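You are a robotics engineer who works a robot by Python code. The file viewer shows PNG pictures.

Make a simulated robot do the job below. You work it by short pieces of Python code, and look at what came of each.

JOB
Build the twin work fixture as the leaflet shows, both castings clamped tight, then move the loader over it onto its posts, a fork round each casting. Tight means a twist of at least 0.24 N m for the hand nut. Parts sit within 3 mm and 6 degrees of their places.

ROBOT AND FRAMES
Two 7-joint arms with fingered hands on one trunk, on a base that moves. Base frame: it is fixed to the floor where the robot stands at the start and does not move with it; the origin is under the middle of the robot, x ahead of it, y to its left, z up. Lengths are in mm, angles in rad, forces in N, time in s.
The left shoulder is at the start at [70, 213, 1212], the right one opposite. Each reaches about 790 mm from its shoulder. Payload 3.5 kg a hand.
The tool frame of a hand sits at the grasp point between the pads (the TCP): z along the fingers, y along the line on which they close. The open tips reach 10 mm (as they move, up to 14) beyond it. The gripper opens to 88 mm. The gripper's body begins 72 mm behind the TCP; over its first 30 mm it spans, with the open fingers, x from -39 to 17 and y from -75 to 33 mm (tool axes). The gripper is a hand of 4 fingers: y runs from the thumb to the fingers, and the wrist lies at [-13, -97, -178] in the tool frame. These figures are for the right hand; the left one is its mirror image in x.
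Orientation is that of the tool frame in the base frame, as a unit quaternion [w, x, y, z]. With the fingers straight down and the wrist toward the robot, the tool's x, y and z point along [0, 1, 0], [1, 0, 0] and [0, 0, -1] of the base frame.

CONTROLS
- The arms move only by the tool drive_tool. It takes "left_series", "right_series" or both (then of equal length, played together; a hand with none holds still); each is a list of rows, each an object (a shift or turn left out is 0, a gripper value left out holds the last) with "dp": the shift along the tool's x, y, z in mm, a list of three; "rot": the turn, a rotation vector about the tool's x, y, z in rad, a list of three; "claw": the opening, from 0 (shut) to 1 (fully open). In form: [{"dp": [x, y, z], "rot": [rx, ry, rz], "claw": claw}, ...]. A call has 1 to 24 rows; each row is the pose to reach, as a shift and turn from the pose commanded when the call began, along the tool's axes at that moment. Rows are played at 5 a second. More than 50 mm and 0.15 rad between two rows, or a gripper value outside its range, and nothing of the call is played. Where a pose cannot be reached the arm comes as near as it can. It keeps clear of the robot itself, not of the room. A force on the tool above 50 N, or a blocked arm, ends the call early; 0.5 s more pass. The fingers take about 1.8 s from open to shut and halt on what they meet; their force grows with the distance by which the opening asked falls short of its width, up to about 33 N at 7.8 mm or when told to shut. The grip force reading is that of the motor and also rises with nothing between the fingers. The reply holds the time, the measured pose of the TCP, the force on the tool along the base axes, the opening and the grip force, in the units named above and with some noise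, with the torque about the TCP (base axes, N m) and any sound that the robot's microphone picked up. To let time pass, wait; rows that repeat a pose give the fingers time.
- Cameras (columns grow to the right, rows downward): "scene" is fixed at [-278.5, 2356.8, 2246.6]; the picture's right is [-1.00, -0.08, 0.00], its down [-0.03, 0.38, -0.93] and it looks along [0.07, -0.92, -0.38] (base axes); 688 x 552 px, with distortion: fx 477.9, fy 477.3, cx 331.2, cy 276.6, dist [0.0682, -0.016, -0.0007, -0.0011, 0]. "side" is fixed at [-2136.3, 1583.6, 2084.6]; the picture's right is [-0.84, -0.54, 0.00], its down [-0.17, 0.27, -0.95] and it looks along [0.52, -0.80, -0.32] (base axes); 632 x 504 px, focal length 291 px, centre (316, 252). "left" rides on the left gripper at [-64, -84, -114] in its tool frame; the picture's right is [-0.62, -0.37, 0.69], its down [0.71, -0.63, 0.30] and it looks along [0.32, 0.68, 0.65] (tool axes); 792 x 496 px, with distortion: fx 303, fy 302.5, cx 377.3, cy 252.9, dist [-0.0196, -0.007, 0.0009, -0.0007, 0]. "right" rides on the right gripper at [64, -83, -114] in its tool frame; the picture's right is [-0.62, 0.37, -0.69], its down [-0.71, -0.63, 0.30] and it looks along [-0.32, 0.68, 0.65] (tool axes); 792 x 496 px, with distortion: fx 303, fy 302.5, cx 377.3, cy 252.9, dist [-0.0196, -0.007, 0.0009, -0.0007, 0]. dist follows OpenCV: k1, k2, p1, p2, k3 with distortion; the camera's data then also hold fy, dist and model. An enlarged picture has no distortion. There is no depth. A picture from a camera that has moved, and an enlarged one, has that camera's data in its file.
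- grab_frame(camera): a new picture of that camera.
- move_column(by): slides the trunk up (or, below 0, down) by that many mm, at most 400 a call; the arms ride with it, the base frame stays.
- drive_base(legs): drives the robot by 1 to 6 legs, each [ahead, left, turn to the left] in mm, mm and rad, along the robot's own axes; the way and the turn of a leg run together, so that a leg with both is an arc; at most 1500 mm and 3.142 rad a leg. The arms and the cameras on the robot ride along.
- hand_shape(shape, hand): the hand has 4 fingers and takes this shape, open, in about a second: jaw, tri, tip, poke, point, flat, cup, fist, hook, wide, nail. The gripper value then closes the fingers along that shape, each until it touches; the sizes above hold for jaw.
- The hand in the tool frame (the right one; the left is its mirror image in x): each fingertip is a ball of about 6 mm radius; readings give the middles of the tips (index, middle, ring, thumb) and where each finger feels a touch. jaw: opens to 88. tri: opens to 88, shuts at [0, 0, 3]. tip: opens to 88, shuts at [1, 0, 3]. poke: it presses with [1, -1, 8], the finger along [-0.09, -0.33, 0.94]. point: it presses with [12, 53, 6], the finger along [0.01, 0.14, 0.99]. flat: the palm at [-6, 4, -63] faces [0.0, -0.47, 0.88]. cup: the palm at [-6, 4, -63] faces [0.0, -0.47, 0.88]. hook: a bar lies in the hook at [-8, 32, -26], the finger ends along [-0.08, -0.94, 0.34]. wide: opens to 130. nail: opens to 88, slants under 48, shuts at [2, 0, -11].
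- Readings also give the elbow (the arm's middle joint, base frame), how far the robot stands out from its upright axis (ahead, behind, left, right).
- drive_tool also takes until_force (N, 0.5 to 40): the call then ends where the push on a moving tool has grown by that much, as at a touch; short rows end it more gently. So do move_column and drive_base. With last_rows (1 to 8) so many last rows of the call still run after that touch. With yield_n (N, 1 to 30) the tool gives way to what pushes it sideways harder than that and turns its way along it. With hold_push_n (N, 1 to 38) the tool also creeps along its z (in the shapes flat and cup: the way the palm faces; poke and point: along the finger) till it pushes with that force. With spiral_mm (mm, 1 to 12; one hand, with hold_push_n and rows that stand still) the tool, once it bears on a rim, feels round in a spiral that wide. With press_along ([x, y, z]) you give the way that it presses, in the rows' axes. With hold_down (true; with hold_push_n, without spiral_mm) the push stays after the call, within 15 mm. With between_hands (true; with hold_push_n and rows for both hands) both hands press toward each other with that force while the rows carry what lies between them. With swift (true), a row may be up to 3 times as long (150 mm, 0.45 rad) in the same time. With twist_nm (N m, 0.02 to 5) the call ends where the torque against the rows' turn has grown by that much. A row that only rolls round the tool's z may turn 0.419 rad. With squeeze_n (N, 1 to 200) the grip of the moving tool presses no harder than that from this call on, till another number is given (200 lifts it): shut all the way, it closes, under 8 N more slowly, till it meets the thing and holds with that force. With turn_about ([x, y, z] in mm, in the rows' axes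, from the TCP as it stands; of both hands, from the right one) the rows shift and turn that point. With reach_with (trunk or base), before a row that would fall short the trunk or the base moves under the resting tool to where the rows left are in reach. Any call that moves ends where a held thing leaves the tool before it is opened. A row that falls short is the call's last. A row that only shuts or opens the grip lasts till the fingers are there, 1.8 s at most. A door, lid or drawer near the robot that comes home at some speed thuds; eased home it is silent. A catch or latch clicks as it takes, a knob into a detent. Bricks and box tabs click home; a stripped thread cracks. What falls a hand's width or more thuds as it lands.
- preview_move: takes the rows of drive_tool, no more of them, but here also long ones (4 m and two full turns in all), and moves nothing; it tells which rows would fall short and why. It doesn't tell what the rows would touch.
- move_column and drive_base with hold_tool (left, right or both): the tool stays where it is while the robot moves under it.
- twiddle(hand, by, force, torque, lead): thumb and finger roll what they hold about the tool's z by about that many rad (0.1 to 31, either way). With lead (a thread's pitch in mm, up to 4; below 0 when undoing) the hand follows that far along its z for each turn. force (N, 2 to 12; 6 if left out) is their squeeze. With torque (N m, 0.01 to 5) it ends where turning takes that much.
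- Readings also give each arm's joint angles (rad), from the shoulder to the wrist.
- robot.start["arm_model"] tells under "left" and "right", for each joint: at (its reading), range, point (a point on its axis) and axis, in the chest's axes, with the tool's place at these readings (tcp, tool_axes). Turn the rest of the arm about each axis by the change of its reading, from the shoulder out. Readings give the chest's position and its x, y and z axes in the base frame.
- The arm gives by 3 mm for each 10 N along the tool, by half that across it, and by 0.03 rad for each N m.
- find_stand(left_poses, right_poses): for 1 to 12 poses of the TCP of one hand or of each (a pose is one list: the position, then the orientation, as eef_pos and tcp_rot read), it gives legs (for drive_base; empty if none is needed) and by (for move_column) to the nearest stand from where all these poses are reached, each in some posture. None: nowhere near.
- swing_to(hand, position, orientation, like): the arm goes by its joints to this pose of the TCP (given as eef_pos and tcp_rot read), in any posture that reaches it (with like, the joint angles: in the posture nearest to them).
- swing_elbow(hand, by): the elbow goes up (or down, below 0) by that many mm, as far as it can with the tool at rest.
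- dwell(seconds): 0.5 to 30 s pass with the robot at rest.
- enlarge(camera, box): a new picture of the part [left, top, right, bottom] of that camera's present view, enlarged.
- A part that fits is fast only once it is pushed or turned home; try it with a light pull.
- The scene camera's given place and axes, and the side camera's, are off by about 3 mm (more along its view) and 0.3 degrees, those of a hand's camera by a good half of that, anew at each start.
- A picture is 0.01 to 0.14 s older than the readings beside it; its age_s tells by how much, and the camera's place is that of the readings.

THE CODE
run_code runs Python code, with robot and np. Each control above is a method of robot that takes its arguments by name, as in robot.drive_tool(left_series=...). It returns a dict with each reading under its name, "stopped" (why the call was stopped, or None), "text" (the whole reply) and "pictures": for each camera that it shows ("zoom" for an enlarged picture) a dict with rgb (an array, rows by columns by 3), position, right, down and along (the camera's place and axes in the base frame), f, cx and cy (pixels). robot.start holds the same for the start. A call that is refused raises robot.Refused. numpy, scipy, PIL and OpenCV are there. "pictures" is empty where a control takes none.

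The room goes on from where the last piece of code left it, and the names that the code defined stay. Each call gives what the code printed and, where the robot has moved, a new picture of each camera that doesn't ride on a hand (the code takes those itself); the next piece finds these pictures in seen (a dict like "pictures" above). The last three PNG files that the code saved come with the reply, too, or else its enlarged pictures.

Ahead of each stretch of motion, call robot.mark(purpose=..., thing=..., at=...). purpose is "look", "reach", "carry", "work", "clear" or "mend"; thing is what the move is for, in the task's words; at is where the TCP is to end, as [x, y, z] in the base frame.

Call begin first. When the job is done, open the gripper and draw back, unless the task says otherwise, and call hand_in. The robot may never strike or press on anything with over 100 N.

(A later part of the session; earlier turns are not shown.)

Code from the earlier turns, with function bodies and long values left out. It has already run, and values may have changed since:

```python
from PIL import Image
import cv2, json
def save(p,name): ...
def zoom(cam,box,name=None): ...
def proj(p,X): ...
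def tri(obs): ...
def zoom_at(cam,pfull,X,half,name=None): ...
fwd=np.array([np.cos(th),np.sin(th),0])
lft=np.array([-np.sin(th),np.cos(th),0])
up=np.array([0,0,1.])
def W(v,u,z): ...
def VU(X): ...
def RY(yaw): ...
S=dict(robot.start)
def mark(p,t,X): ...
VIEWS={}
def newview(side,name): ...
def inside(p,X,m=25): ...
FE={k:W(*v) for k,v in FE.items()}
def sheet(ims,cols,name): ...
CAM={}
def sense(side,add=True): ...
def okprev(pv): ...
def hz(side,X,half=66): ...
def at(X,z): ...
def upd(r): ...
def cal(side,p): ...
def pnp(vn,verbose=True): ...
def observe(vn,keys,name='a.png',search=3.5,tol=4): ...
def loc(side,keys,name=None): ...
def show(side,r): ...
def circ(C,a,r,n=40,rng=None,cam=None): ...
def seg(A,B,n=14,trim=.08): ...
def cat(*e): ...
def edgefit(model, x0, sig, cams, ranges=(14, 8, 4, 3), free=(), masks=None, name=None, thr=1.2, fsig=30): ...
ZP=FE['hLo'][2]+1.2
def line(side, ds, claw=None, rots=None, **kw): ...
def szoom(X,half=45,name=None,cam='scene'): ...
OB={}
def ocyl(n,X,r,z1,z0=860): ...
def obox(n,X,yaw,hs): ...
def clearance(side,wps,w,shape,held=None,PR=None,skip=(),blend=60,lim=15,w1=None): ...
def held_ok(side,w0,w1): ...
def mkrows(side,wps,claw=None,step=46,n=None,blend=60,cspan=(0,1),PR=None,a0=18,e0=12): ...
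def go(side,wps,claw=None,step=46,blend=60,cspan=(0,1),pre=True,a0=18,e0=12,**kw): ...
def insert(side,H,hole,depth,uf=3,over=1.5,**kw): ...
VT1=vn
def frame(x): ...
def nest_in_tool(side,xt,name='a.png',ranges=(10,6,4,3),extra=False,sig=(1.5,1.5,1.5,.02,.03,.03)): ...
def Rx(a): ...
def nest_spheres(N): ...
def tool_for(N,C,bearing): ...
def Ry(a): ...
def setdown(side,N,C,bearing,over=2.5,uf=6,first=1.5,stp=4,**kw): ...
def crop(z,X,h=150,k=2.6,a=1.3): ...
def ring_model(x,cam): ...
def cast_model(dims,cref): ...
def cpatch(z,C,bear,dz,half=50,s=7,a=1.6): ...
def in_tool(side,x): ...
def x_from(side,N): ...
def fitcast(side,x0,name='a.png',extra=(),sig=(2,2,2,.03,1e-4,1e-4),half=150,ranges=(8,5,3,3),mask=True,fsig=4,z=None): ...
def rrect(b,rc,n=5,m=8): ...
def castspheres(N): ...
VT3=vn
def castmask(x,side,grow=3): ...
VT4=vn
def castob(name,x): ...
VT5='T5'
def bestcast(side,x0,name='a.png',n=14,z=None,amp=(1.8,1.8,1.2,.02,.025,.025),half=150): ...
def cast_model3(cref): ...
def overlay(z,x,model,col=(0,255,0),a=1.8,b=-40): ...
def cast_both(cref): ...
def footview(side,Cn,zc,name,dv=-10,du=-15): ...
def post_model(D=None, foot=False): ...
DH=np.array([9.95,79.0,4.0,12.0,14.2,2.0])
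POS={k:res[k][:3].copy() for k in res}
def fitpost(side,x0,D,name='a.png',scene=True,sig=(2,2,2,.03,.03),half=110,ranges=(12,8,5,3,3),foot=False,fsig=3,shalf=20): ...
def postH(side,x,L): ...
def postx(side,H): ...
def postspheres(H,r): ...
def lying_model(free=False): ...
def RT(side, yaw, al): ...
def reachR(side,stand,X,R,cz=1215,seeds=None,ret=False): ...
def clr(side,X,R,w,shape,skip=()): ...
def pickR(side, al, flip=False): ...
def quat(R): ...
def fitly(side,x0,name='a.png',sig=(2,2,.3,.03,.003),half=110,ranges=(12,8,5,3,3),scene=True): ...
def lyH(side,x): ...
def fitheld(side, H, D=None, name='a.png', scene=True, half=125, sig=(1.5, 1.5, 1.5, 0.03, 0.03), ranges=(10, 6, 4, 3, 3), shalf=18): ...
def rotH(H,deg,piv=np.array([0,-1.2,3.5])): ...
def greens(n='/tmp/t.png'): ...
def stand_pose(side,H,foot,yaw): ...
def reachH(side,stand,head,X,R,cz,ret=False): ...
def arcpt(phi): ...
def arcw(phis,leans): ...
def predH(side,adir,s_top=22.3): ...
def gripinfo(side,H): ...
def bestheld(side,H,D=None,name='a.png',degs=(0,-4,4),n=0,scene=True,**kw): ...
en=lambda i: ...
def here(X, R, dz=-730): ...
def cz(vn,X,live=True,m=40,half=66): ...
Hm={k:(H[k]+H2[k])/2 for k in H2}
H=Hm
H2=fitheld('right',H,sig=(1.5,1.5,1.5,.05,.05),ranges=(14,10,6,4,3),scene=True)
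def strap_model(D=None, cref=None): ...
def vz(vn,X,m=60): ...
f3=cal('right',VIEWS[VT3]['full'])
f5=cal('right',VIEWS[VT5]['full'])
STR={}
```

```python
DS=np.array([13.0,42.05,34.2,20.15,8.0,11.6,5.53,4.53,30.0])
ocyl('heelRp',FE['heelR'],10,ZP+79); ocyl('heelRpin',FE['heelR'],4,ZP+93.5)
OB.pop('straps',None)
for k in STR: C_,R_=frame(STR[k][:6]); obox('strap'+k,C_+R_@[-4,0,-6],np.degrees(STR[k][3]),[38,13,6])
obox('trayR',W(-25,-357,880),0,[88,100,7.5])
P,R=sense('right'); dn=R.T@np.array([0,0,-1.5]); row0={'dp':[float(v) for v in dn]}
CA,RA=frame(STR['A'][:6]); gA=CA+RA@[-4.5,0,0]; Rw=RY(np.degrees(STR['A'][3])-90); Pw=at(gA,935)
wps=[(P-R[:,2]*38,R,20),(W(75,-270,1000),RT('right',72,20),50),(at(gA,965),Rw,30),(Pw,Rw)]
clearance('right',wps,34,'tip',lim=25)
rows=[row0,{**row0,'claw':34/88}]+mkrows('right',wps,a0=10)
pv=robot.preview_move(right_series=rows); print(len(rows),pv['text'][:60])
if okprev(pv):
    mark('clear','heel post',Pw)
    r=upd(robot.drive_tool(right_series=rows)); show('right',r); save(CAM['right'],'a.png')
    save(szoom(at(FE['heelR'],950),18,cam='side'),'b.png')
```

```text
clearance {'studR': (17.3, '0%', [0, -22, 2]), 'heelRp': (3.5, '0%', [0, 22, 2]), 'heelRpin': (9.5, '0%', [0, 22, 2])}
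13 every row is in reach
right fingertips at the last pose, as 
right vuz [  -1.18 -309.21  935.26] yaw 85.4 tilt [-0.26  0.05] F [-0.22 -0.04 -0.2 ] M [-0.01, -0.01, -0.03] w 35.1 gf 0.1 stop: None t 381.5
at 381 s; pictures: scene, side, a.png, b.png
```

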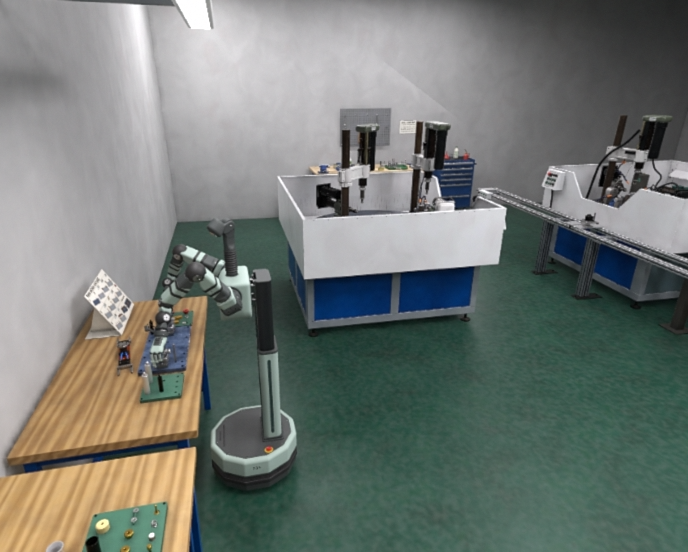

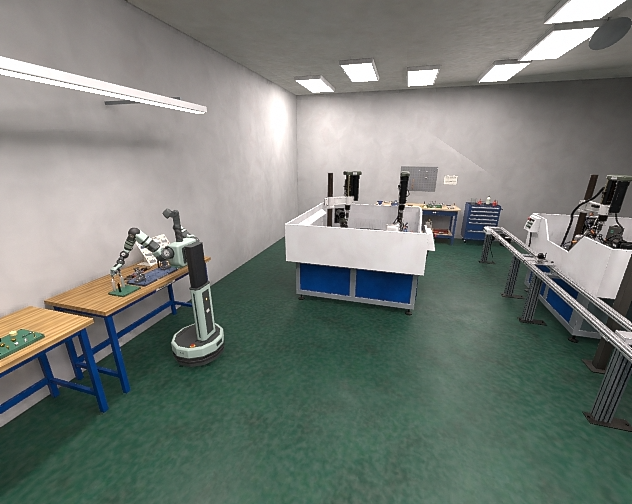

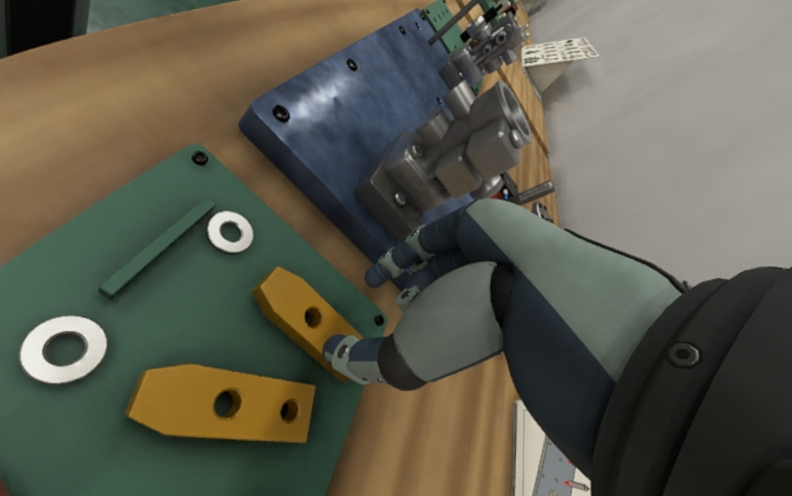

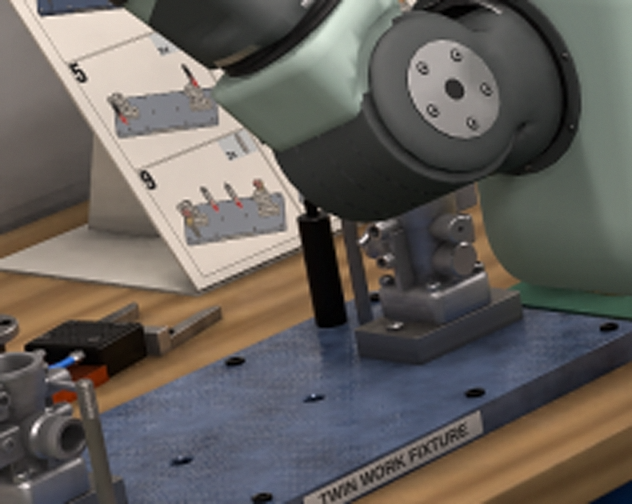

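```python
VT9='T9'; V=newview('right',VT9)
for X in(W(-75,-305,890),W(-79,-376,890),gA,W(-19.6,-367.7,899),W(-75,-340,890)): V['zooms'].append(zoom_at('right',V['full'],X,80))
observe(VT9,['bNR','bNr','bNl'],None); pnp(VT9)
stn=tuple(VU(np.array([*S['robot x, y, heading'][:2],0]))[:2])
for al in(0,10,18):
    print(al,[(y,reachR('left',stn,at(FE['heelL'],ZP+70),RT('left',y,al),S['chest position'][2]),reachR('left',stn,at(FE['heelL'],ZP+92),RT('left',y,al),S['chest position'][2]),clr('left',at(FE['heelL'],ZP+68),RT('left',y,al),32,'tip')) for y in(75,90,105)])
x=fitpost('left',[*POS['heel2'],0,0],DH,sig=(3,3,.7,.003,.003),half=90); xh2=x.copy(); print(S['left_fingertips'])
```

```text
T9 corr [ 0.21  1.22  0.6   0.93  0.98 -0.23] {'bNR': 0.09, 'bNr': 0.04, 'bNl': 0.19}
0 [(75, 0.14, 0.12, (21.2, 'studL')), (90, 0.25, 0.23, (20.7, 'studL')), (105, 0.35, 0.33, (14.7, 'studL'))]
10 [(75, 0.03, -1.0, (20.9, 'studL')), (90, 0.14, 0.12, (23.9, 'studL')), (105, 0.25, 0.23, (18.6, 'studL'))]
18 [(75, -1.0, -1.0, (20.6, 'studL')), (90, 0.06, 0.04, (24.7, 'studL')), (105, 0.19, 0.17, (19.8, 'studL'))]
post shoulder [-13.54 408.65 976.77] lean v,u [-0.03  0.09] foot [-13.49 408.53 897.77] sd [0.1  0.12 0.31] [0.05 0.04] [ 0.73 -1.15]
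[[0.4, 24.9, 3.7], [6.8, -3.2, -40.0], [20.9, -5.5, -46.5], [0.4, -26.9, 2.5]]
at 381 s; pictures: a.png
```

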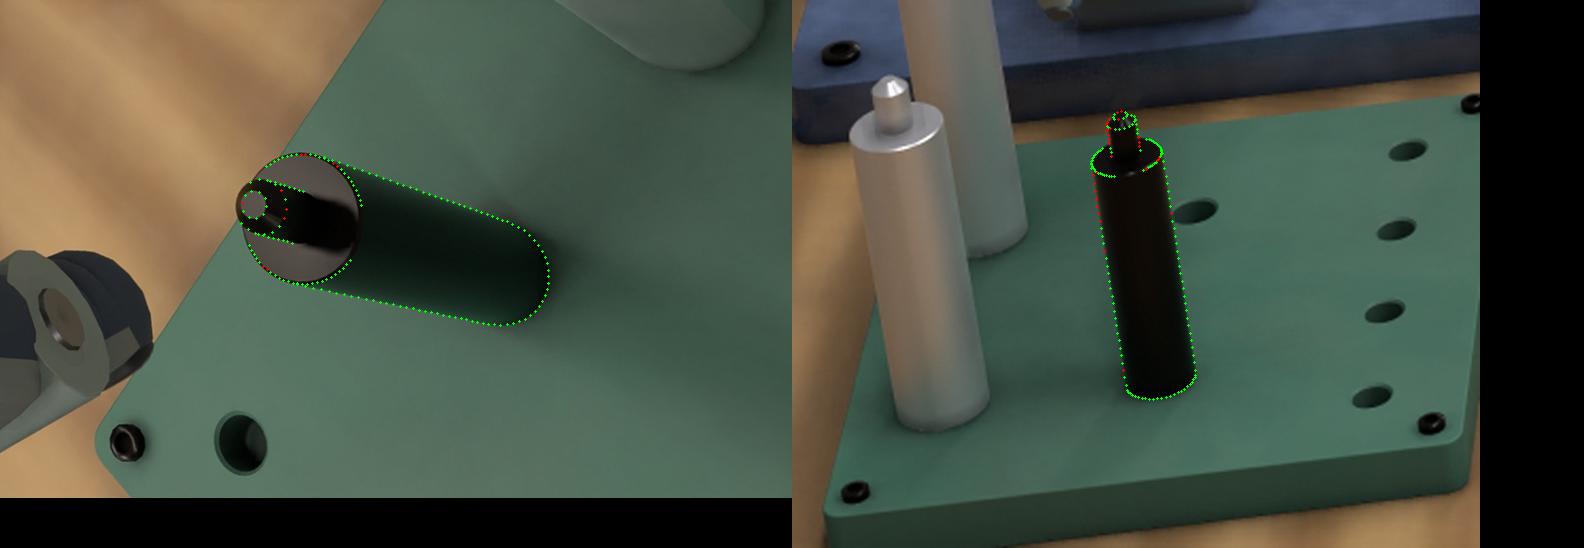

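```python
gL=np.array([0,-1.0,2.7]); Rp=RT('left',88,14); Xp=xh2[:3]-[0,0,14]-Rp@gL
wps=[(Xp+[0,0,38],Rp,14),(Xp,Rp)]
clearance('left',wps,39,'tip',lim=20)
mark('reach','heel post',Xp)
r=go('left',wps,step=25,a0=12,e0=5)
x=fitpost('left',xh2,DH,sig=(2,2,1,.003,.003),half=100); P,R=sense('left'); e_=R.T@(x[:3]-[0,0,14]-P)-gL; print('off',e_,S['left_fingertips']); xh2=x.copy()
```

```text
clearance {'heel2': (-2.2, '100%', [7, 6, -30])}
left vuz [-13.23 411.68 964.98] yaw 88.0 tilt [13.86 -0.6 ] F [-0.29  0.4  -0.1 ] M [-0.02, 0.02, -0.06] w 39.0 gf 0.0 stop: None t 383.7
post shoulder [-12.95 409.81 976.4 ] lean v,u [ 0.24 -0.16] foot [-13.28 410.03 897.41] sd [0.11 0.16 0.27] [0.06 0.05] [ 1.31 -5.68]
off [ 0.28 -0.86 -0.11] [[0.4, 24.9, 3.7], [6.8, -3.2, -40.0], [20.9, -5.5, -46.5], [0.4, -26.9, 2.5]]
at 384 s; pictures: scene, side, a.png
```

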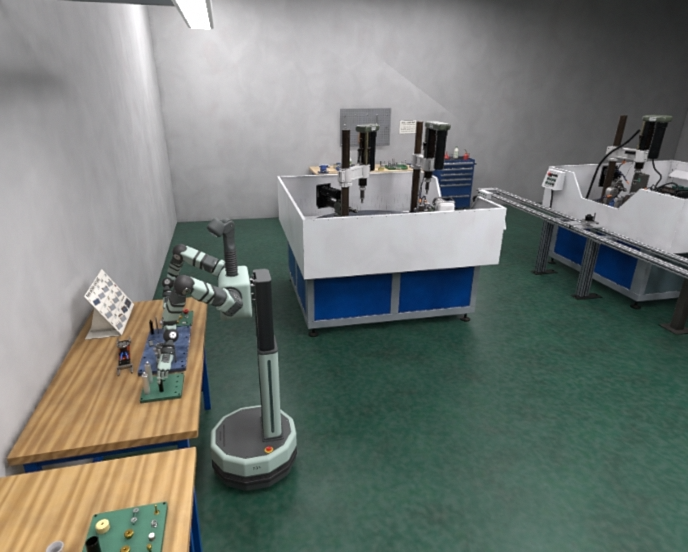

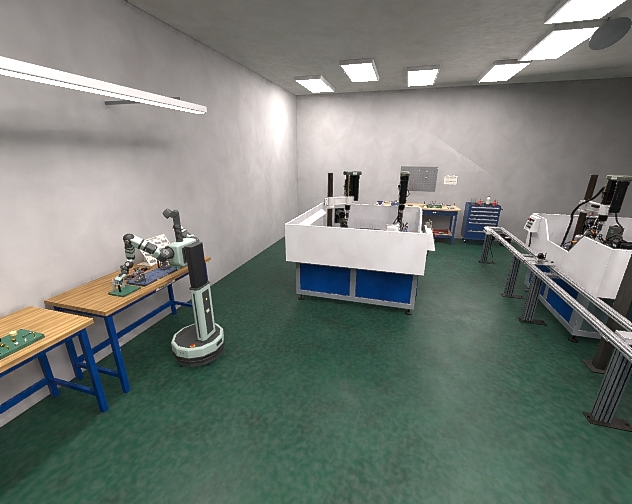

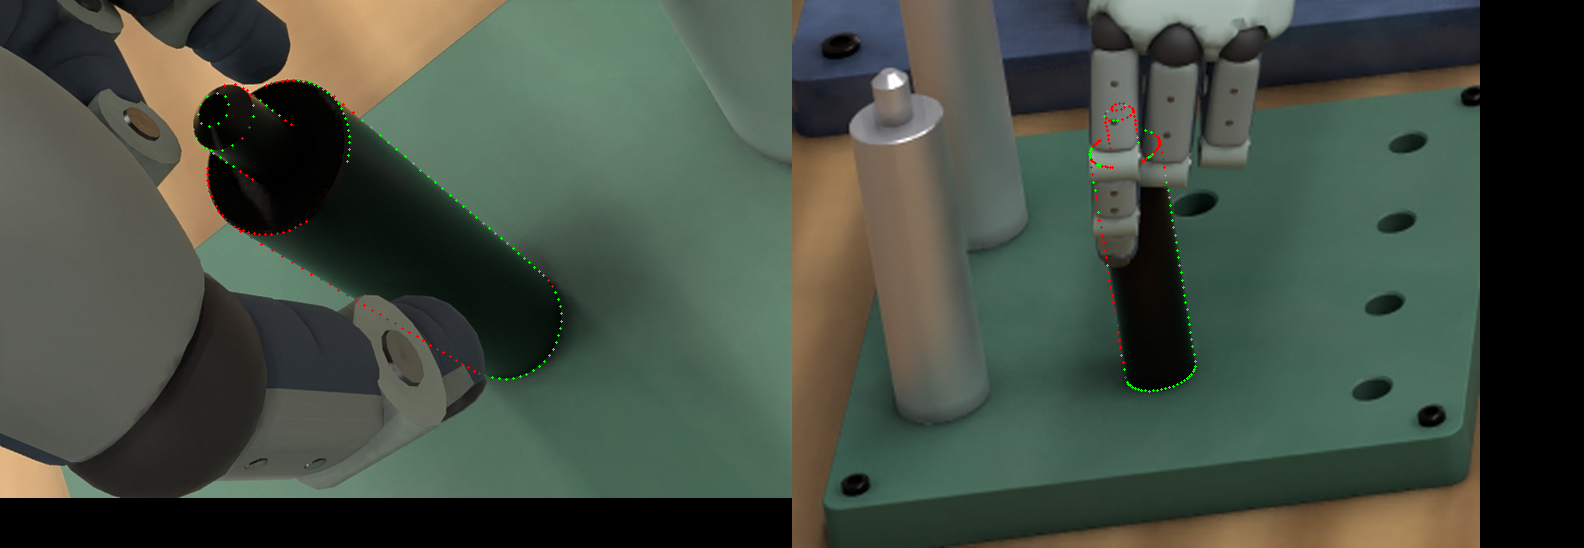

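```python
dp=[0.,-.7,0.]
r=upd(robot.drive_tool(left_series=[{'dp':dp},{'dp':dp,'claw':0.0},{'dp':dp,'claw':0.0}],squeeze_n=9)); show('left',r); print(S['left_fingertips'])
x=fitpost('left',xh2,DH,sig=(2,2,1,.01,.01),half=100,name=None); H=postH('left',x,94)
if held_ok('left',12,22):
    mark('carry','heel post',at(FE['heelL'],ZP+68))
    r=line('left',[[0,0,z_] for z_ in(1.5,4,7.5,11.5,15.5,19,21)]); print(S['left_fingertips'])
    H2=fitheld('left',H,sig=(1.5,1.5,1.5,.04,.04)); gripinfo('left',H); gripinfo('left',H2)
```

```text
left vuz [-12.82 409.37 965.32] yaw 87.8 tilt [13.93 -0.7 ] F [ 0.43  0.39 -0.1 ] M [0.02, -0.01, -0.01] w 11.5 gf 9.0 stop: None t 385.7
    left_mean force : [0.07, 0.35, -0.04]
    left_touch : [[-0.1, 8.9, 3.4], None, None, [-0.5, -10.5, 2.8]]
[[-0.3, 11.8, 4.6], [7.0, -2.9, -45.8], [21.6, -6.2, -51.4], [0.1, -15.6, 2.1]]
post shoulder [-12.34 408.28 976.97] lean v,u [-0.09  0.03] foot [-12.21 408.25 897.97] sd [0.12 0.17 0.29] [0.07 0.06] [ 5.65 -1.49]
at 386 s; pictures: scene, side, 1631_zoom.png, 1632_zoom.png
```

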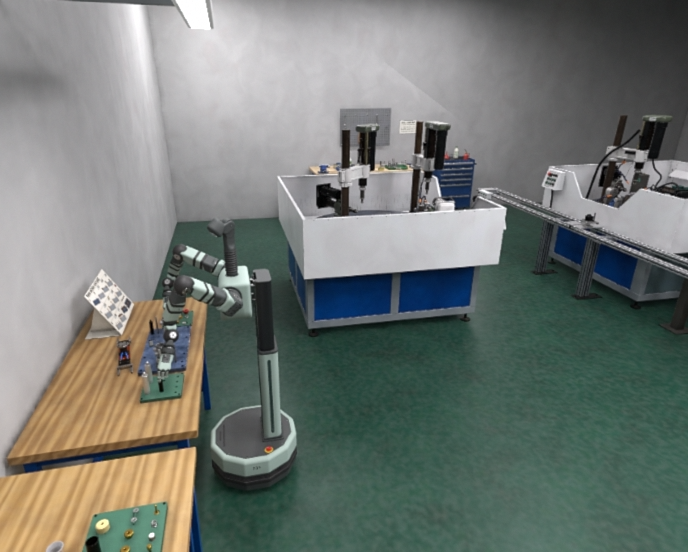

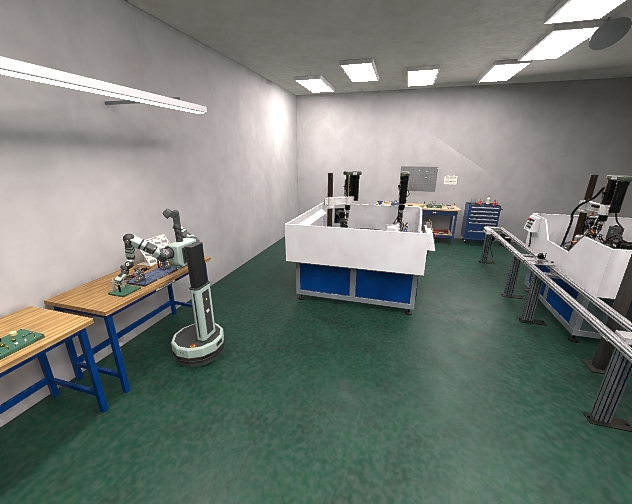

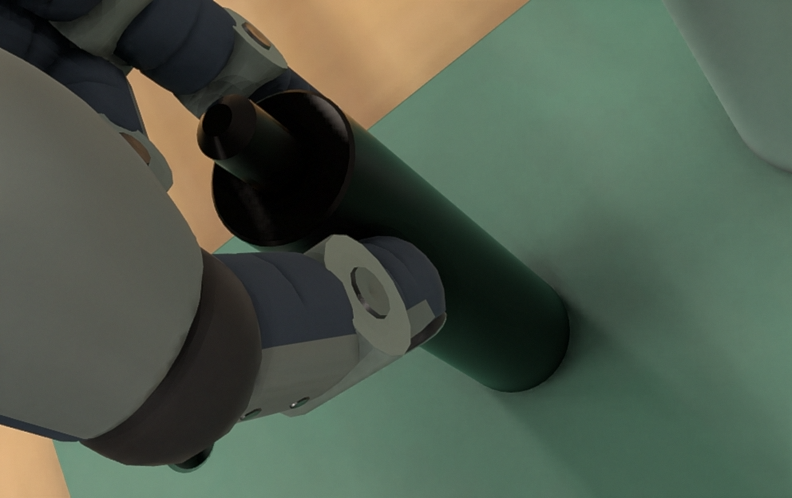

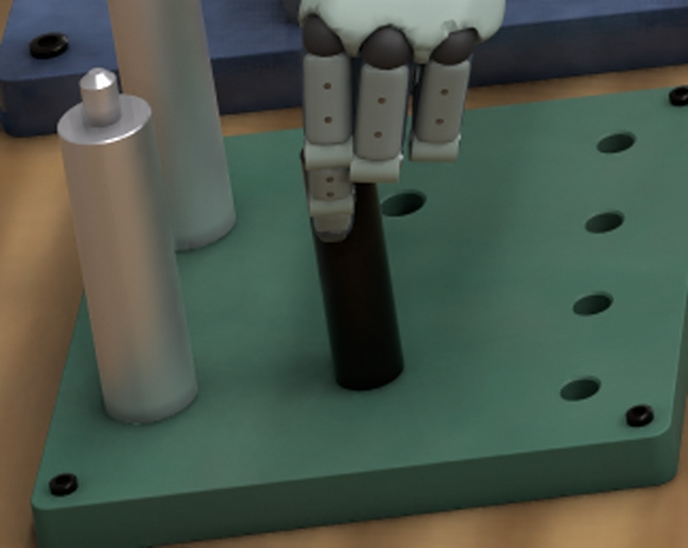

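```python
mark('carry','heel post',at(FE['heelL'],ZP+68))
r=line('left',[[0,0,z_] for z_ in(1.5,4,7.5,10.5,12)]); print(S['left_fingertips'])
H2=fitheld('left',H,sig=(1.5,1.5,1.5,.04,.04)); gripinfo('left',H); gripinfo('left',H2)
save(szoom(sense('left')[0],14,cam='side'),'b.png')
```

```text
left vuz [-15.31 408.83 976.89] yaw 87.9 tilt [13.82 -0.55] F [-0.24  0.91 -2.  ] M [-0.01, 0.04, 0.01] w 11.5 gf 8.9 stop: None t 387.0
    left_touch : [[0.1, 8.0, 4.1], None, None, [0.2, -11.2, 3.2]]
[[-0.3, 11.8, 4.6], [6.7, -2.1, -48.7], [21.9, -3.6, -54.6], [-0.4, -16.5, 3.8]]
mid [-14.79 407.85 948.36] axis(v,u,z) [-0.01  0.    1.  ] foot [-14.17 407.76 893.86] | in tool: mid [ 6.36 -0.94 27.82] d [0.14 0.05 0.66] turn deg [ 0.18 -0.69 -0.04] sd [0.11 0.16 0.35] [0.09 0.05] [-0.43 -1.22]
alpha 14.0 side tilt 0.2 tips below shoulder 15.6 off axis index -0.9 thumb -0.8
alpha 13.3 side tilt -0.0 tips below shoulder 15.0 off axis index -1.1 thumb -1.0
at 387 s; pictures: scene, side, a.png, b.png
```

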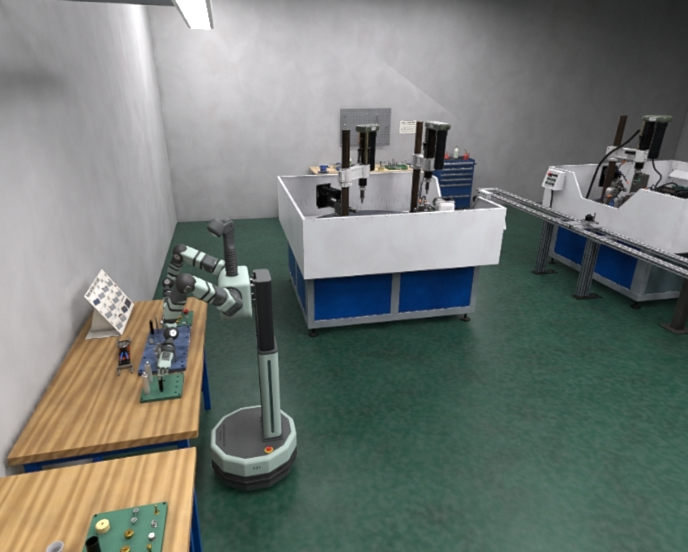

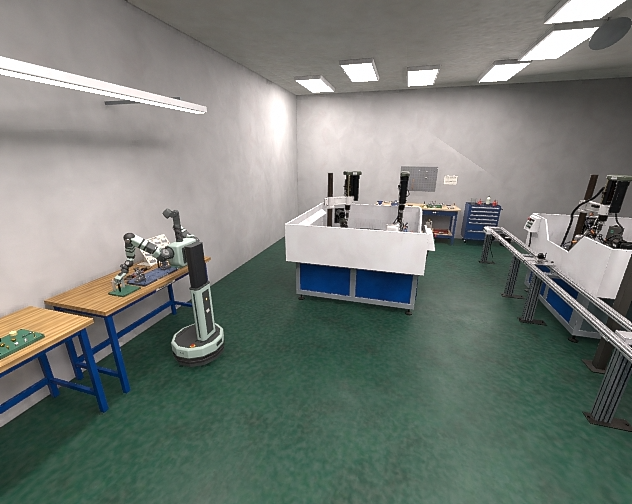

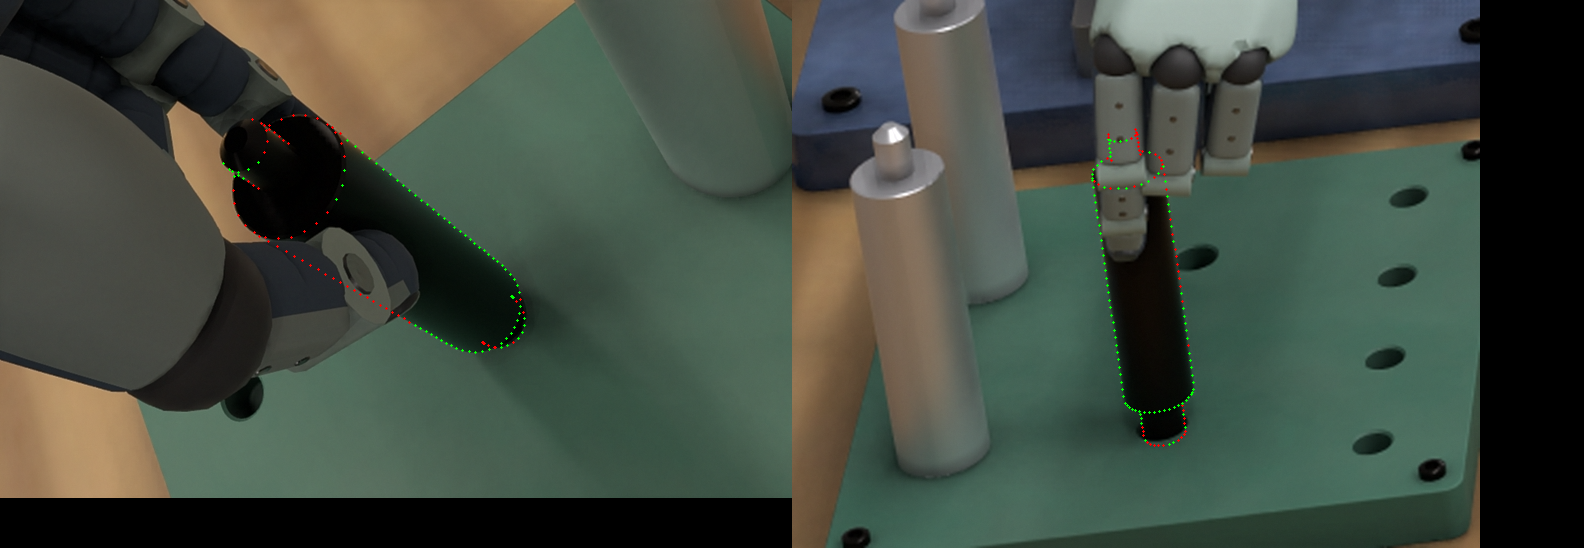

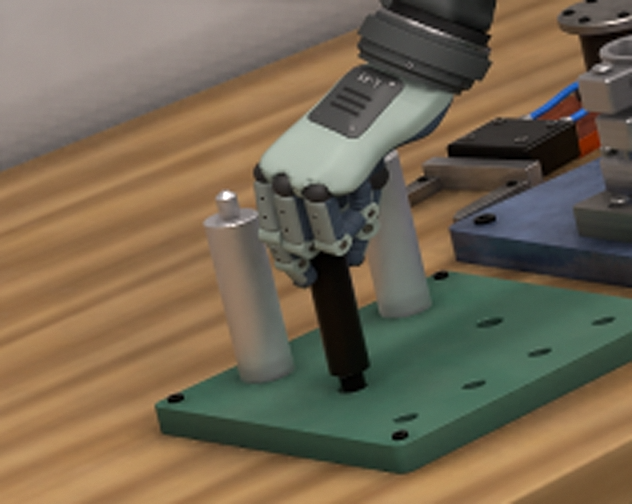

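```python
H=H2
r=line('left',[[0,0,z_] for z_ in(2,4.5,6)]); print(S['left_fingertips'])
i0=zoom('left',[370,230,540,400])['rgb'].copy()
r=upd(robot.dwell(seconds=5)); show('left',r); print(S['left_fingertips'])
i1=zoom('left',[370,230,540,400])['rgb'].copy()
H2=fitheld('left',H,sig=(1.5,1.5,1.5,.04,.04)); gripinfo('left',H2)
sheet([en(i0),en(i1),cv2.convertScaleAbs(np.abs(i0.astype(float)-i1),alpha=10)],3,'b.png')
```

```text
left vuz [-13.93 409.67 981.88] yaw 87.9 tilt [13.92 -0.52] F [-0.14  0.57 -1.6 ] M [-0.01, -0.01, -0.02] w 11.5 gf 9.0 stop: None t 387.8
    left_touch : [[-0.2, 7.4, 3.9], None, None, [0.3, -11.4, 2.3]]
[[-0.3, 11.8, 4.6], [6.7, -2.1, -48.7], [21.9, -3.6, -54.6], [-0.4, -16.5, 3.8]]
left vuz [-13.78 409.78 981.65] yaw 87.9 tilt [13.93 -0.53] F [ 0.52  0.68 -1.8 ] M [0.03, -0.02, -0.01] w 11.5 gf 9.3 stop: None t 392.8
    left_mean force : [0.04, 0.0, -2.2]
    left_touch : [[-0.4, 7.6, 4.1], None, None, [-2.0, -11.9, 3.1]]
[[-0.3, 11.8, 4.6], [6.7, -2.1, -50.0], [21.0, -3.2, -55.3], [-0.4, -16.5, 3.8]]
mid [-13.2  408.57 953.72] axis(v,u,z) [-0.01  0.01  1.  ] foot [-12.73 407.89 899.22] | in tool: mid [ 6.19 -1.17 27.24] d [-0.17 -0.23 -0.58] turn deg [ 0.63  0.25 -0.15] sd [0.12 0.17 0.41] [0.09 0.05] [ 4.45 -5.51]
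alpha 13.6 side tilt -0.7 tips below shoulder 15.6 off axis index -1.0 thumb -0.9
at 393 s; pictures: scene, side, a.png
```

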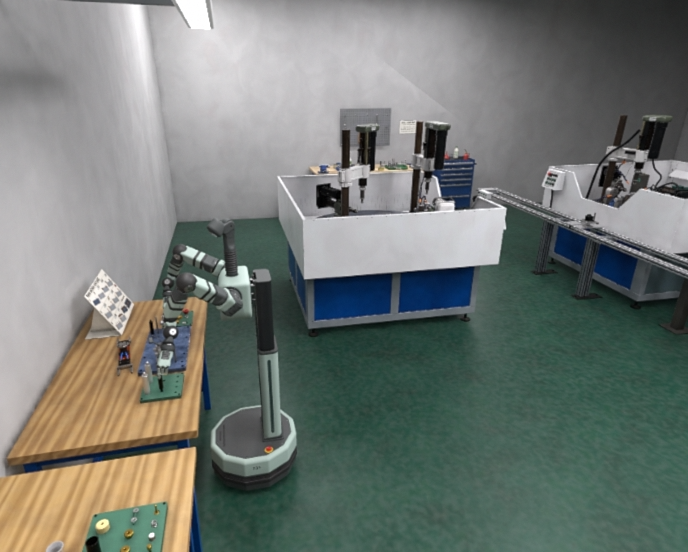

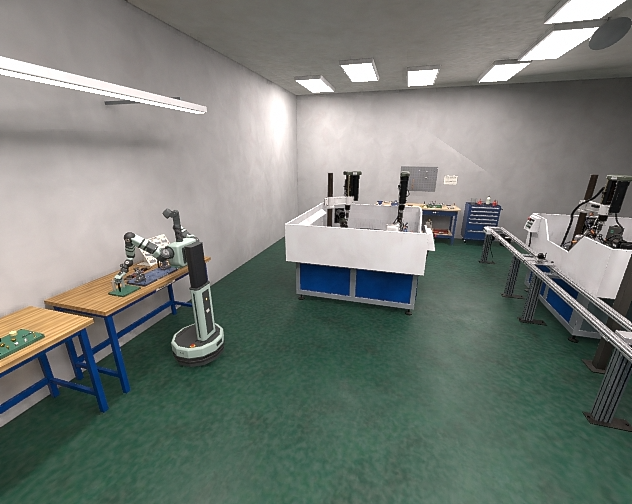

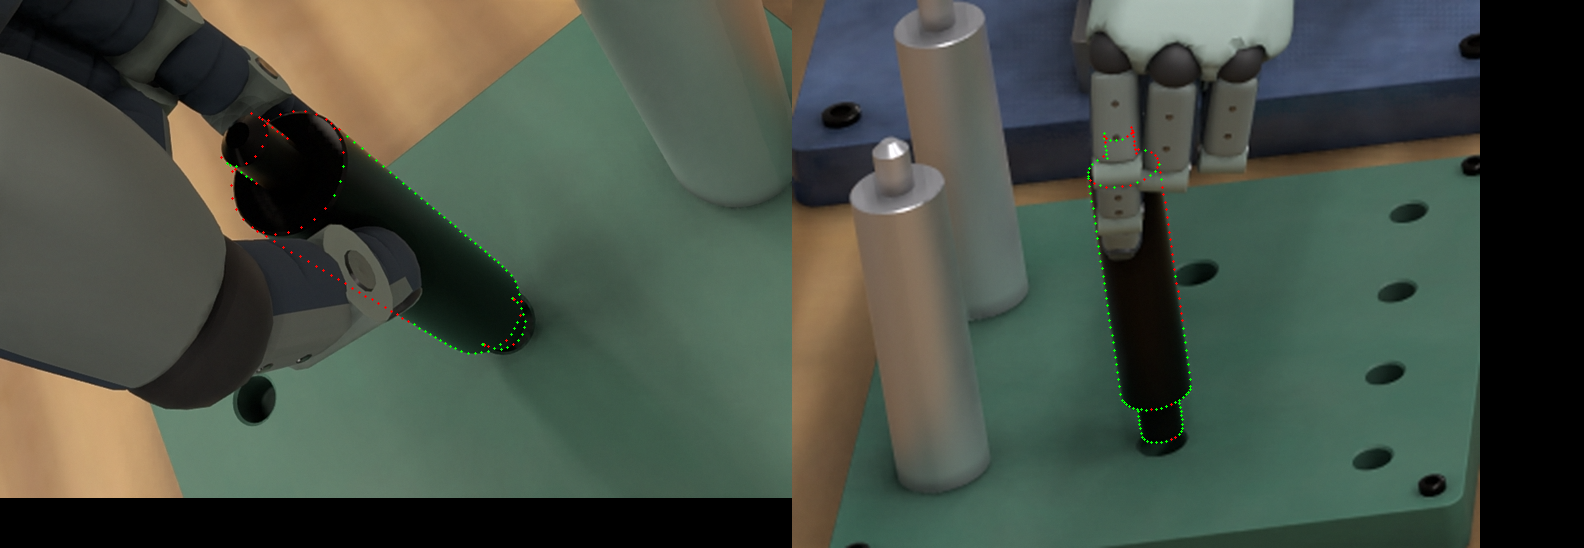

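```python
H=H2; OB.pop('heel2',None)
P,R=sense('left')
Ph,Rh=stand_pose('left',H,at(FE['heelL'],ZP+6),101)
Pv,Rv=stand_pose('left',H,W(-82,255,917),97)
wps=[(P+[0,0,18],R,10),(Pv,Rv,60),(Ph+[0,0,7]+lft*8,Rh,10),(Ph,Rh)]
clearance('left',wps,16,'tip',held=postspheres(H,10),lim=25)
print(len(mkrows('left',wps,step=14,a0=2.5,e0=3)))
r=go('left',wps,step=14,a0=2.5,e0=3); print(S['left_fingertips'])
vn=loc('left',['bNL','bFL','bNl','bFl','postL'],'b.png'); save(VIEWS[vn]['full'],'c.png')
H2=fitheld('left',H,sig=(1.5,1.5,1.5,.04,.04)); gripinfo('left',H2); print(VU(FE['heelL']))
```

```text
clearance {'trayL': (0.7, '0%', 'held'), 'bench': (21.2, '0%', 'held'), 'plate': (6.0, '100%', 'held'), 'studL': (12.7, '93%', [-3, -19, -15])}
24
left vuz [-87.33 167.97 993.18] yaw 100.7 tilt [12.91  3.37] F [-0.21 -0.67 -2.  ] M [0.01, 0.01, 0.02] w 11.5 gf 9.1 stop: None t 398.6
    left_touch : [[0.3, 7.0, 4.2], None, None, [-1.3, -11.7, 3.5]]
[[-0.3, 11.8, 4.6], [6.7, -2.1, -50.0], [21.0, -3.2, -55.3], [-0.4, -16.5, 3.8]]
L67 corr [-0.38 -0.56 -0.43 -0.22  0.48  0.69] {'bNL': 0.17, 'bNl': 0.13}
mid [-87.41 167.68 963.5 ] axis(v,u,z) [-0.  0.  1.] foot [-87.16 167.54 909.  ] | in tool: mid [ 6.23 -0.99 28.42] d [0.05 0.18 1.17] turn deg [ 0.47 -0.38 -0.12] sd [0.16 0.14 0.39] [0.08 0.06] [ 0.17 -4.64]
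alpha 13.2 side tilt -1.1 tips below shoulder 14.5 off axis index -0.9 thumb -0.8
[-87.76 167.88 901.06]
at 399 s; pictures: scene, side, b.png, c.png, a.png
```

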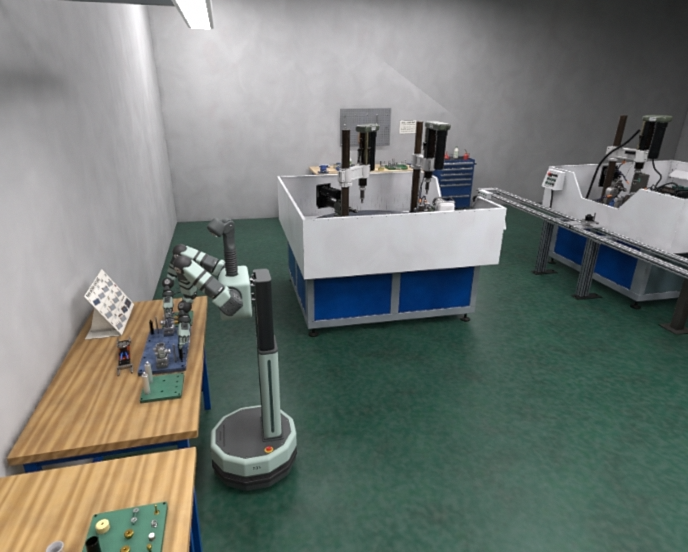

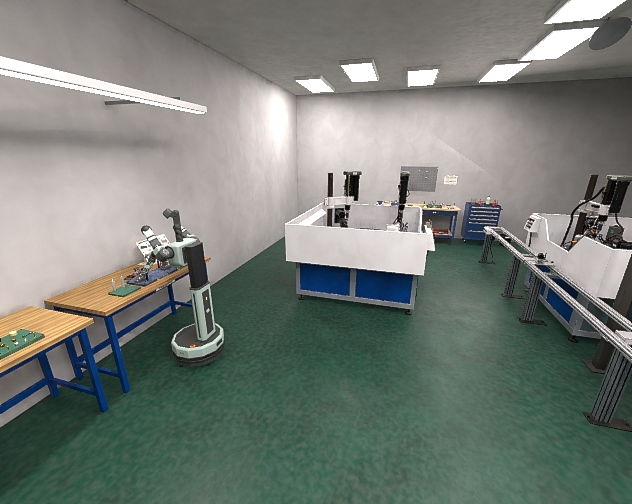

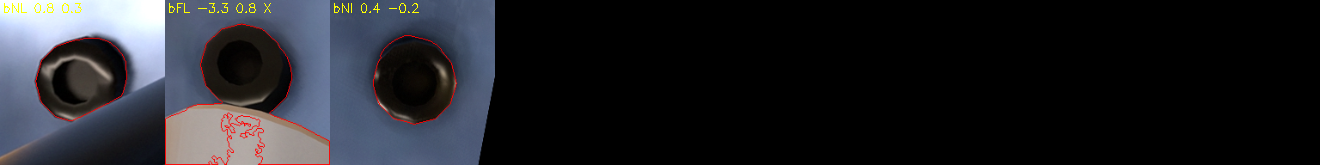

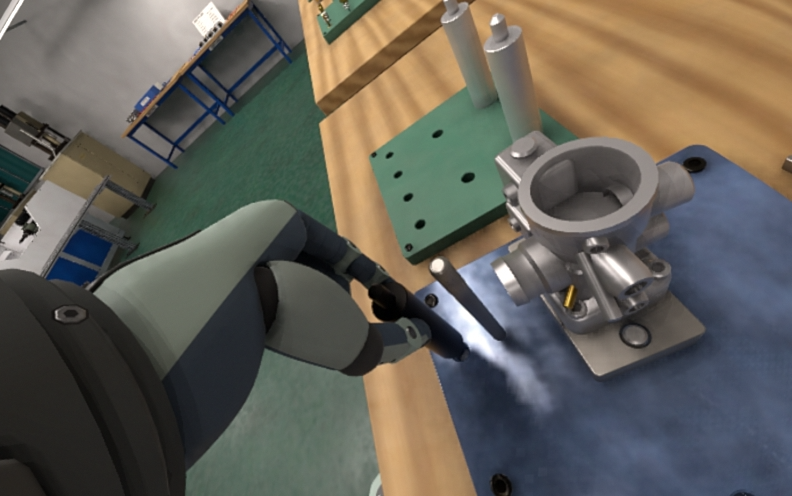

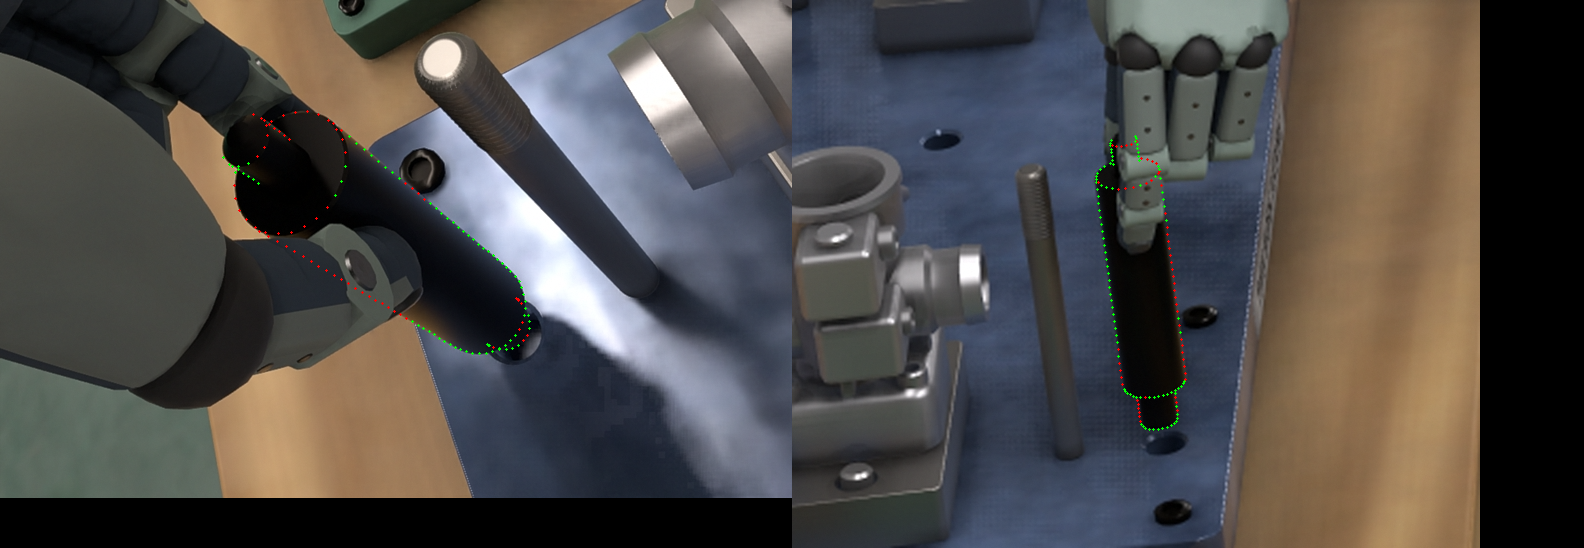

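```python
H=H2; z=hz('left',FE['heelL'],30); P,R=sense('left'); F=P+R@H['bot']
im=cv2.convertScaleAbs(z['rgb'].astype(np.uint8),alpha=2.5)
for C_,r_,col in((at(FE['heelL'],ZP),7.4,(0,255,0)),(FE['heelL'],6.2,(0,255,255)),(F+[0,0,.6],5.95,(255,0,0)),(F+[0,0,15.3],9.9,(255,0,0))):
    for u in proj(z,circ(C_,up,r_,40)[0]): cv2.circle(im,(int(round(u[0])),int(round(u[1]))),1,col,-1)
Image.fromarray(im).save('a.png')
```

```text
at 399 s; pictures: a.png
```

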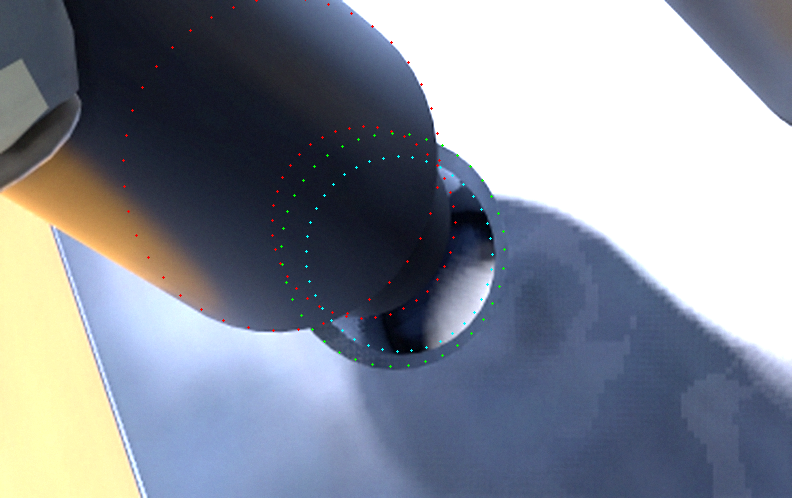

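```python
r=insert('left',H,FE['heelL']-fwd*.15,15,uf=3,over=2.5); print(S['left_fingertips'])
vn=loc('left',['bNl'],None)
H2=fitheld('left',H,sig=(1.5,1.5,1.5,.04,.04)); gripinfo('left',H2)
```

```text
shift [-0.36  0.12 -4.22] rot deg 0.3072644723868001
left vuz [-89.29 168.57 970.22] yaw 100.8 tilt [12.88  3.41] F [0.15 0.16 0.2 ] M [0.0, -0.01, -0.03] w 11.6 gf 9.0 stop: stopped in row 7 (left hand): the force on the tool changed by as much as was asked; the commanded pose now lies on the row's line, as far along as the tool got t 400.8
    left_touch : [[0.1, 8.2, 4.5], None, None, [-0.2, -11.9, 3.1]]
    stopped in row 7 (left hand) : the force on the tool changed by as much as was asked; the commanded pose now lies on the row's line, as far along as the tool got
bottom below plate top 15.653744292176384
[[-0.1, 10.5, 4.1], [6.7, -2.1, -50.0], [21.0, -3.2, -55.3], [-0.4, -16.5, 3.8]]
no landmarks
mid [-88.31 167.85 941.59] axis(v,u,z) [-0.02 -0.    1.  ] foot [-87.17 168.12 887.1 ] | in tool: mid [ 5.83 -1.37 28.03] d [-0.4  -0.38 -0.39] turn deg [-0.24 -1.    0.04] sd [0.15 0.14 0.36] [0.09 0.06] [ 3.08 -2.9 ]
alpha 12.2 side tilt -0.9 tips below shoulder 14.7 off axis index -0.7 thumb -1.0
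at 401 s; pictures: scene, side, a.png
```

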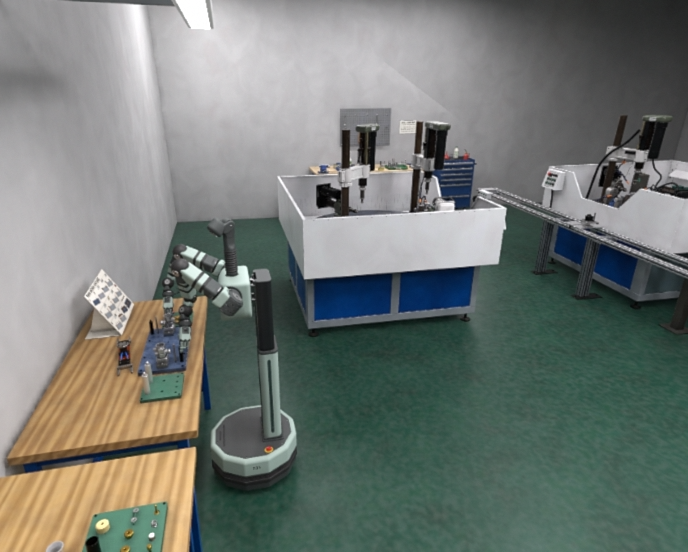

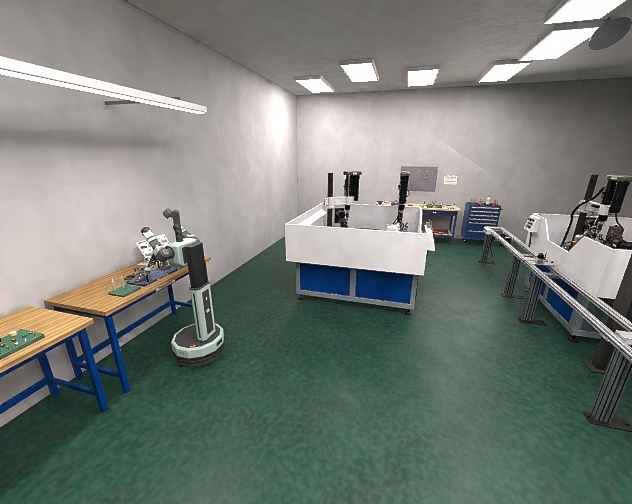

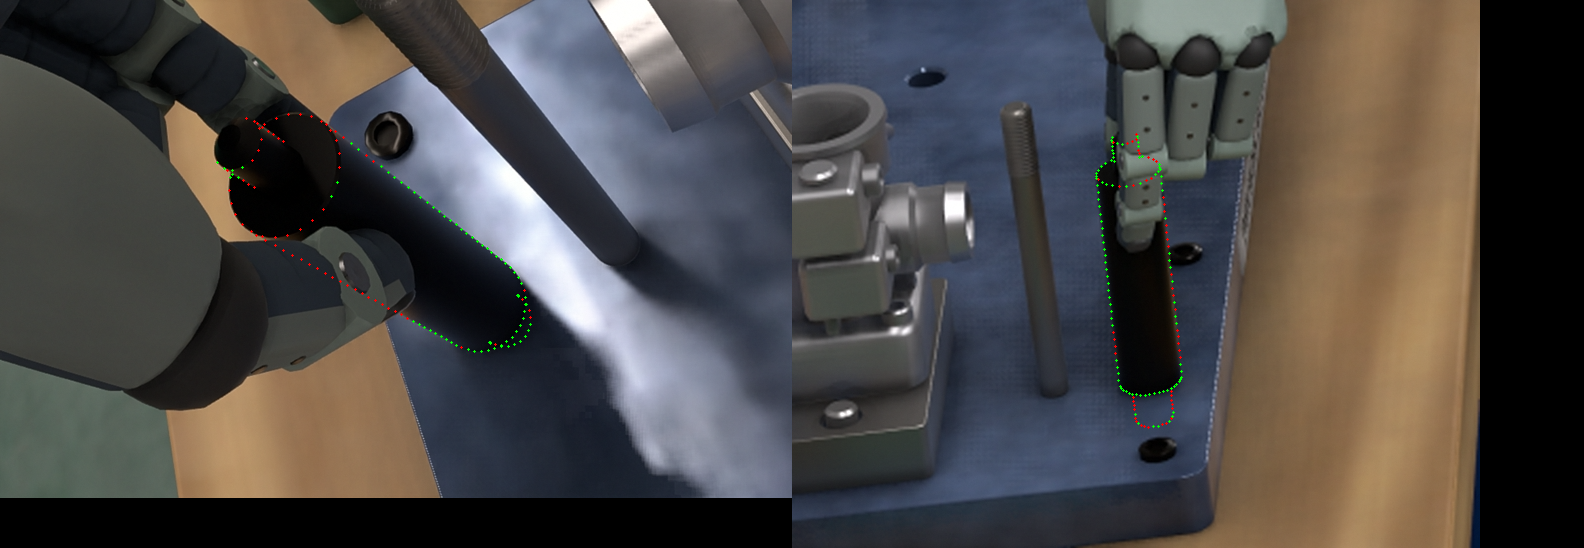

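```python
ocyl('heelLp',FE['heelL'],10,ZP+79); ocyl('heelLpin',FE['heelL'],4,ZP+93.5)
P,R=sense('left'); Pw=W(-160,440,1040); Rw=RT('left',10,10)
wps=[(P-R[:,2]*48,R,20),(W(-125,290,1040),RT('left',70,12),60),(Pw,Rw)]
clearance('left',wps,34,'tip',lim=25)
rows=[{'claw':34/88}]+mkrows('left',wps,a0=10)
pv=robot.preview_move(left_series=rows); print(len(rows),pv['text'][:200])
if okprev(pv):
    mark('clear','heel post',Pw)
    r=upd(robot.drive_tool(left_series=rows)); show('left',r)
    mark('reach','strap',at(gA,898))
    r=upd(robot.hand_shape(shape='tri',hand='right')); show('right',r)
    save(szoom(W(-30,168,960),24),'a.png'); save(szoom(W(30,-169,960),22),'b.png')
```

```text
clearance {'studL': (22.1, '0%', [-3, -25, -15]), 'heelLp': (5.0, '0%', [0, -22, 2]), 'heelLpin': (4.7, '0%', [7, 6, -30])}
17 left hand would fall short: row 5, 6, 7, 8, 9, 10, 11, 12, 13, 14, 15, 16, 17 (row 5: joint 4 at its end (1 is at the shoulder); short by 16.0 mm and 0.07 rad; another posture of the arm reaches the l
at 401 s; pictures: scene, side
```

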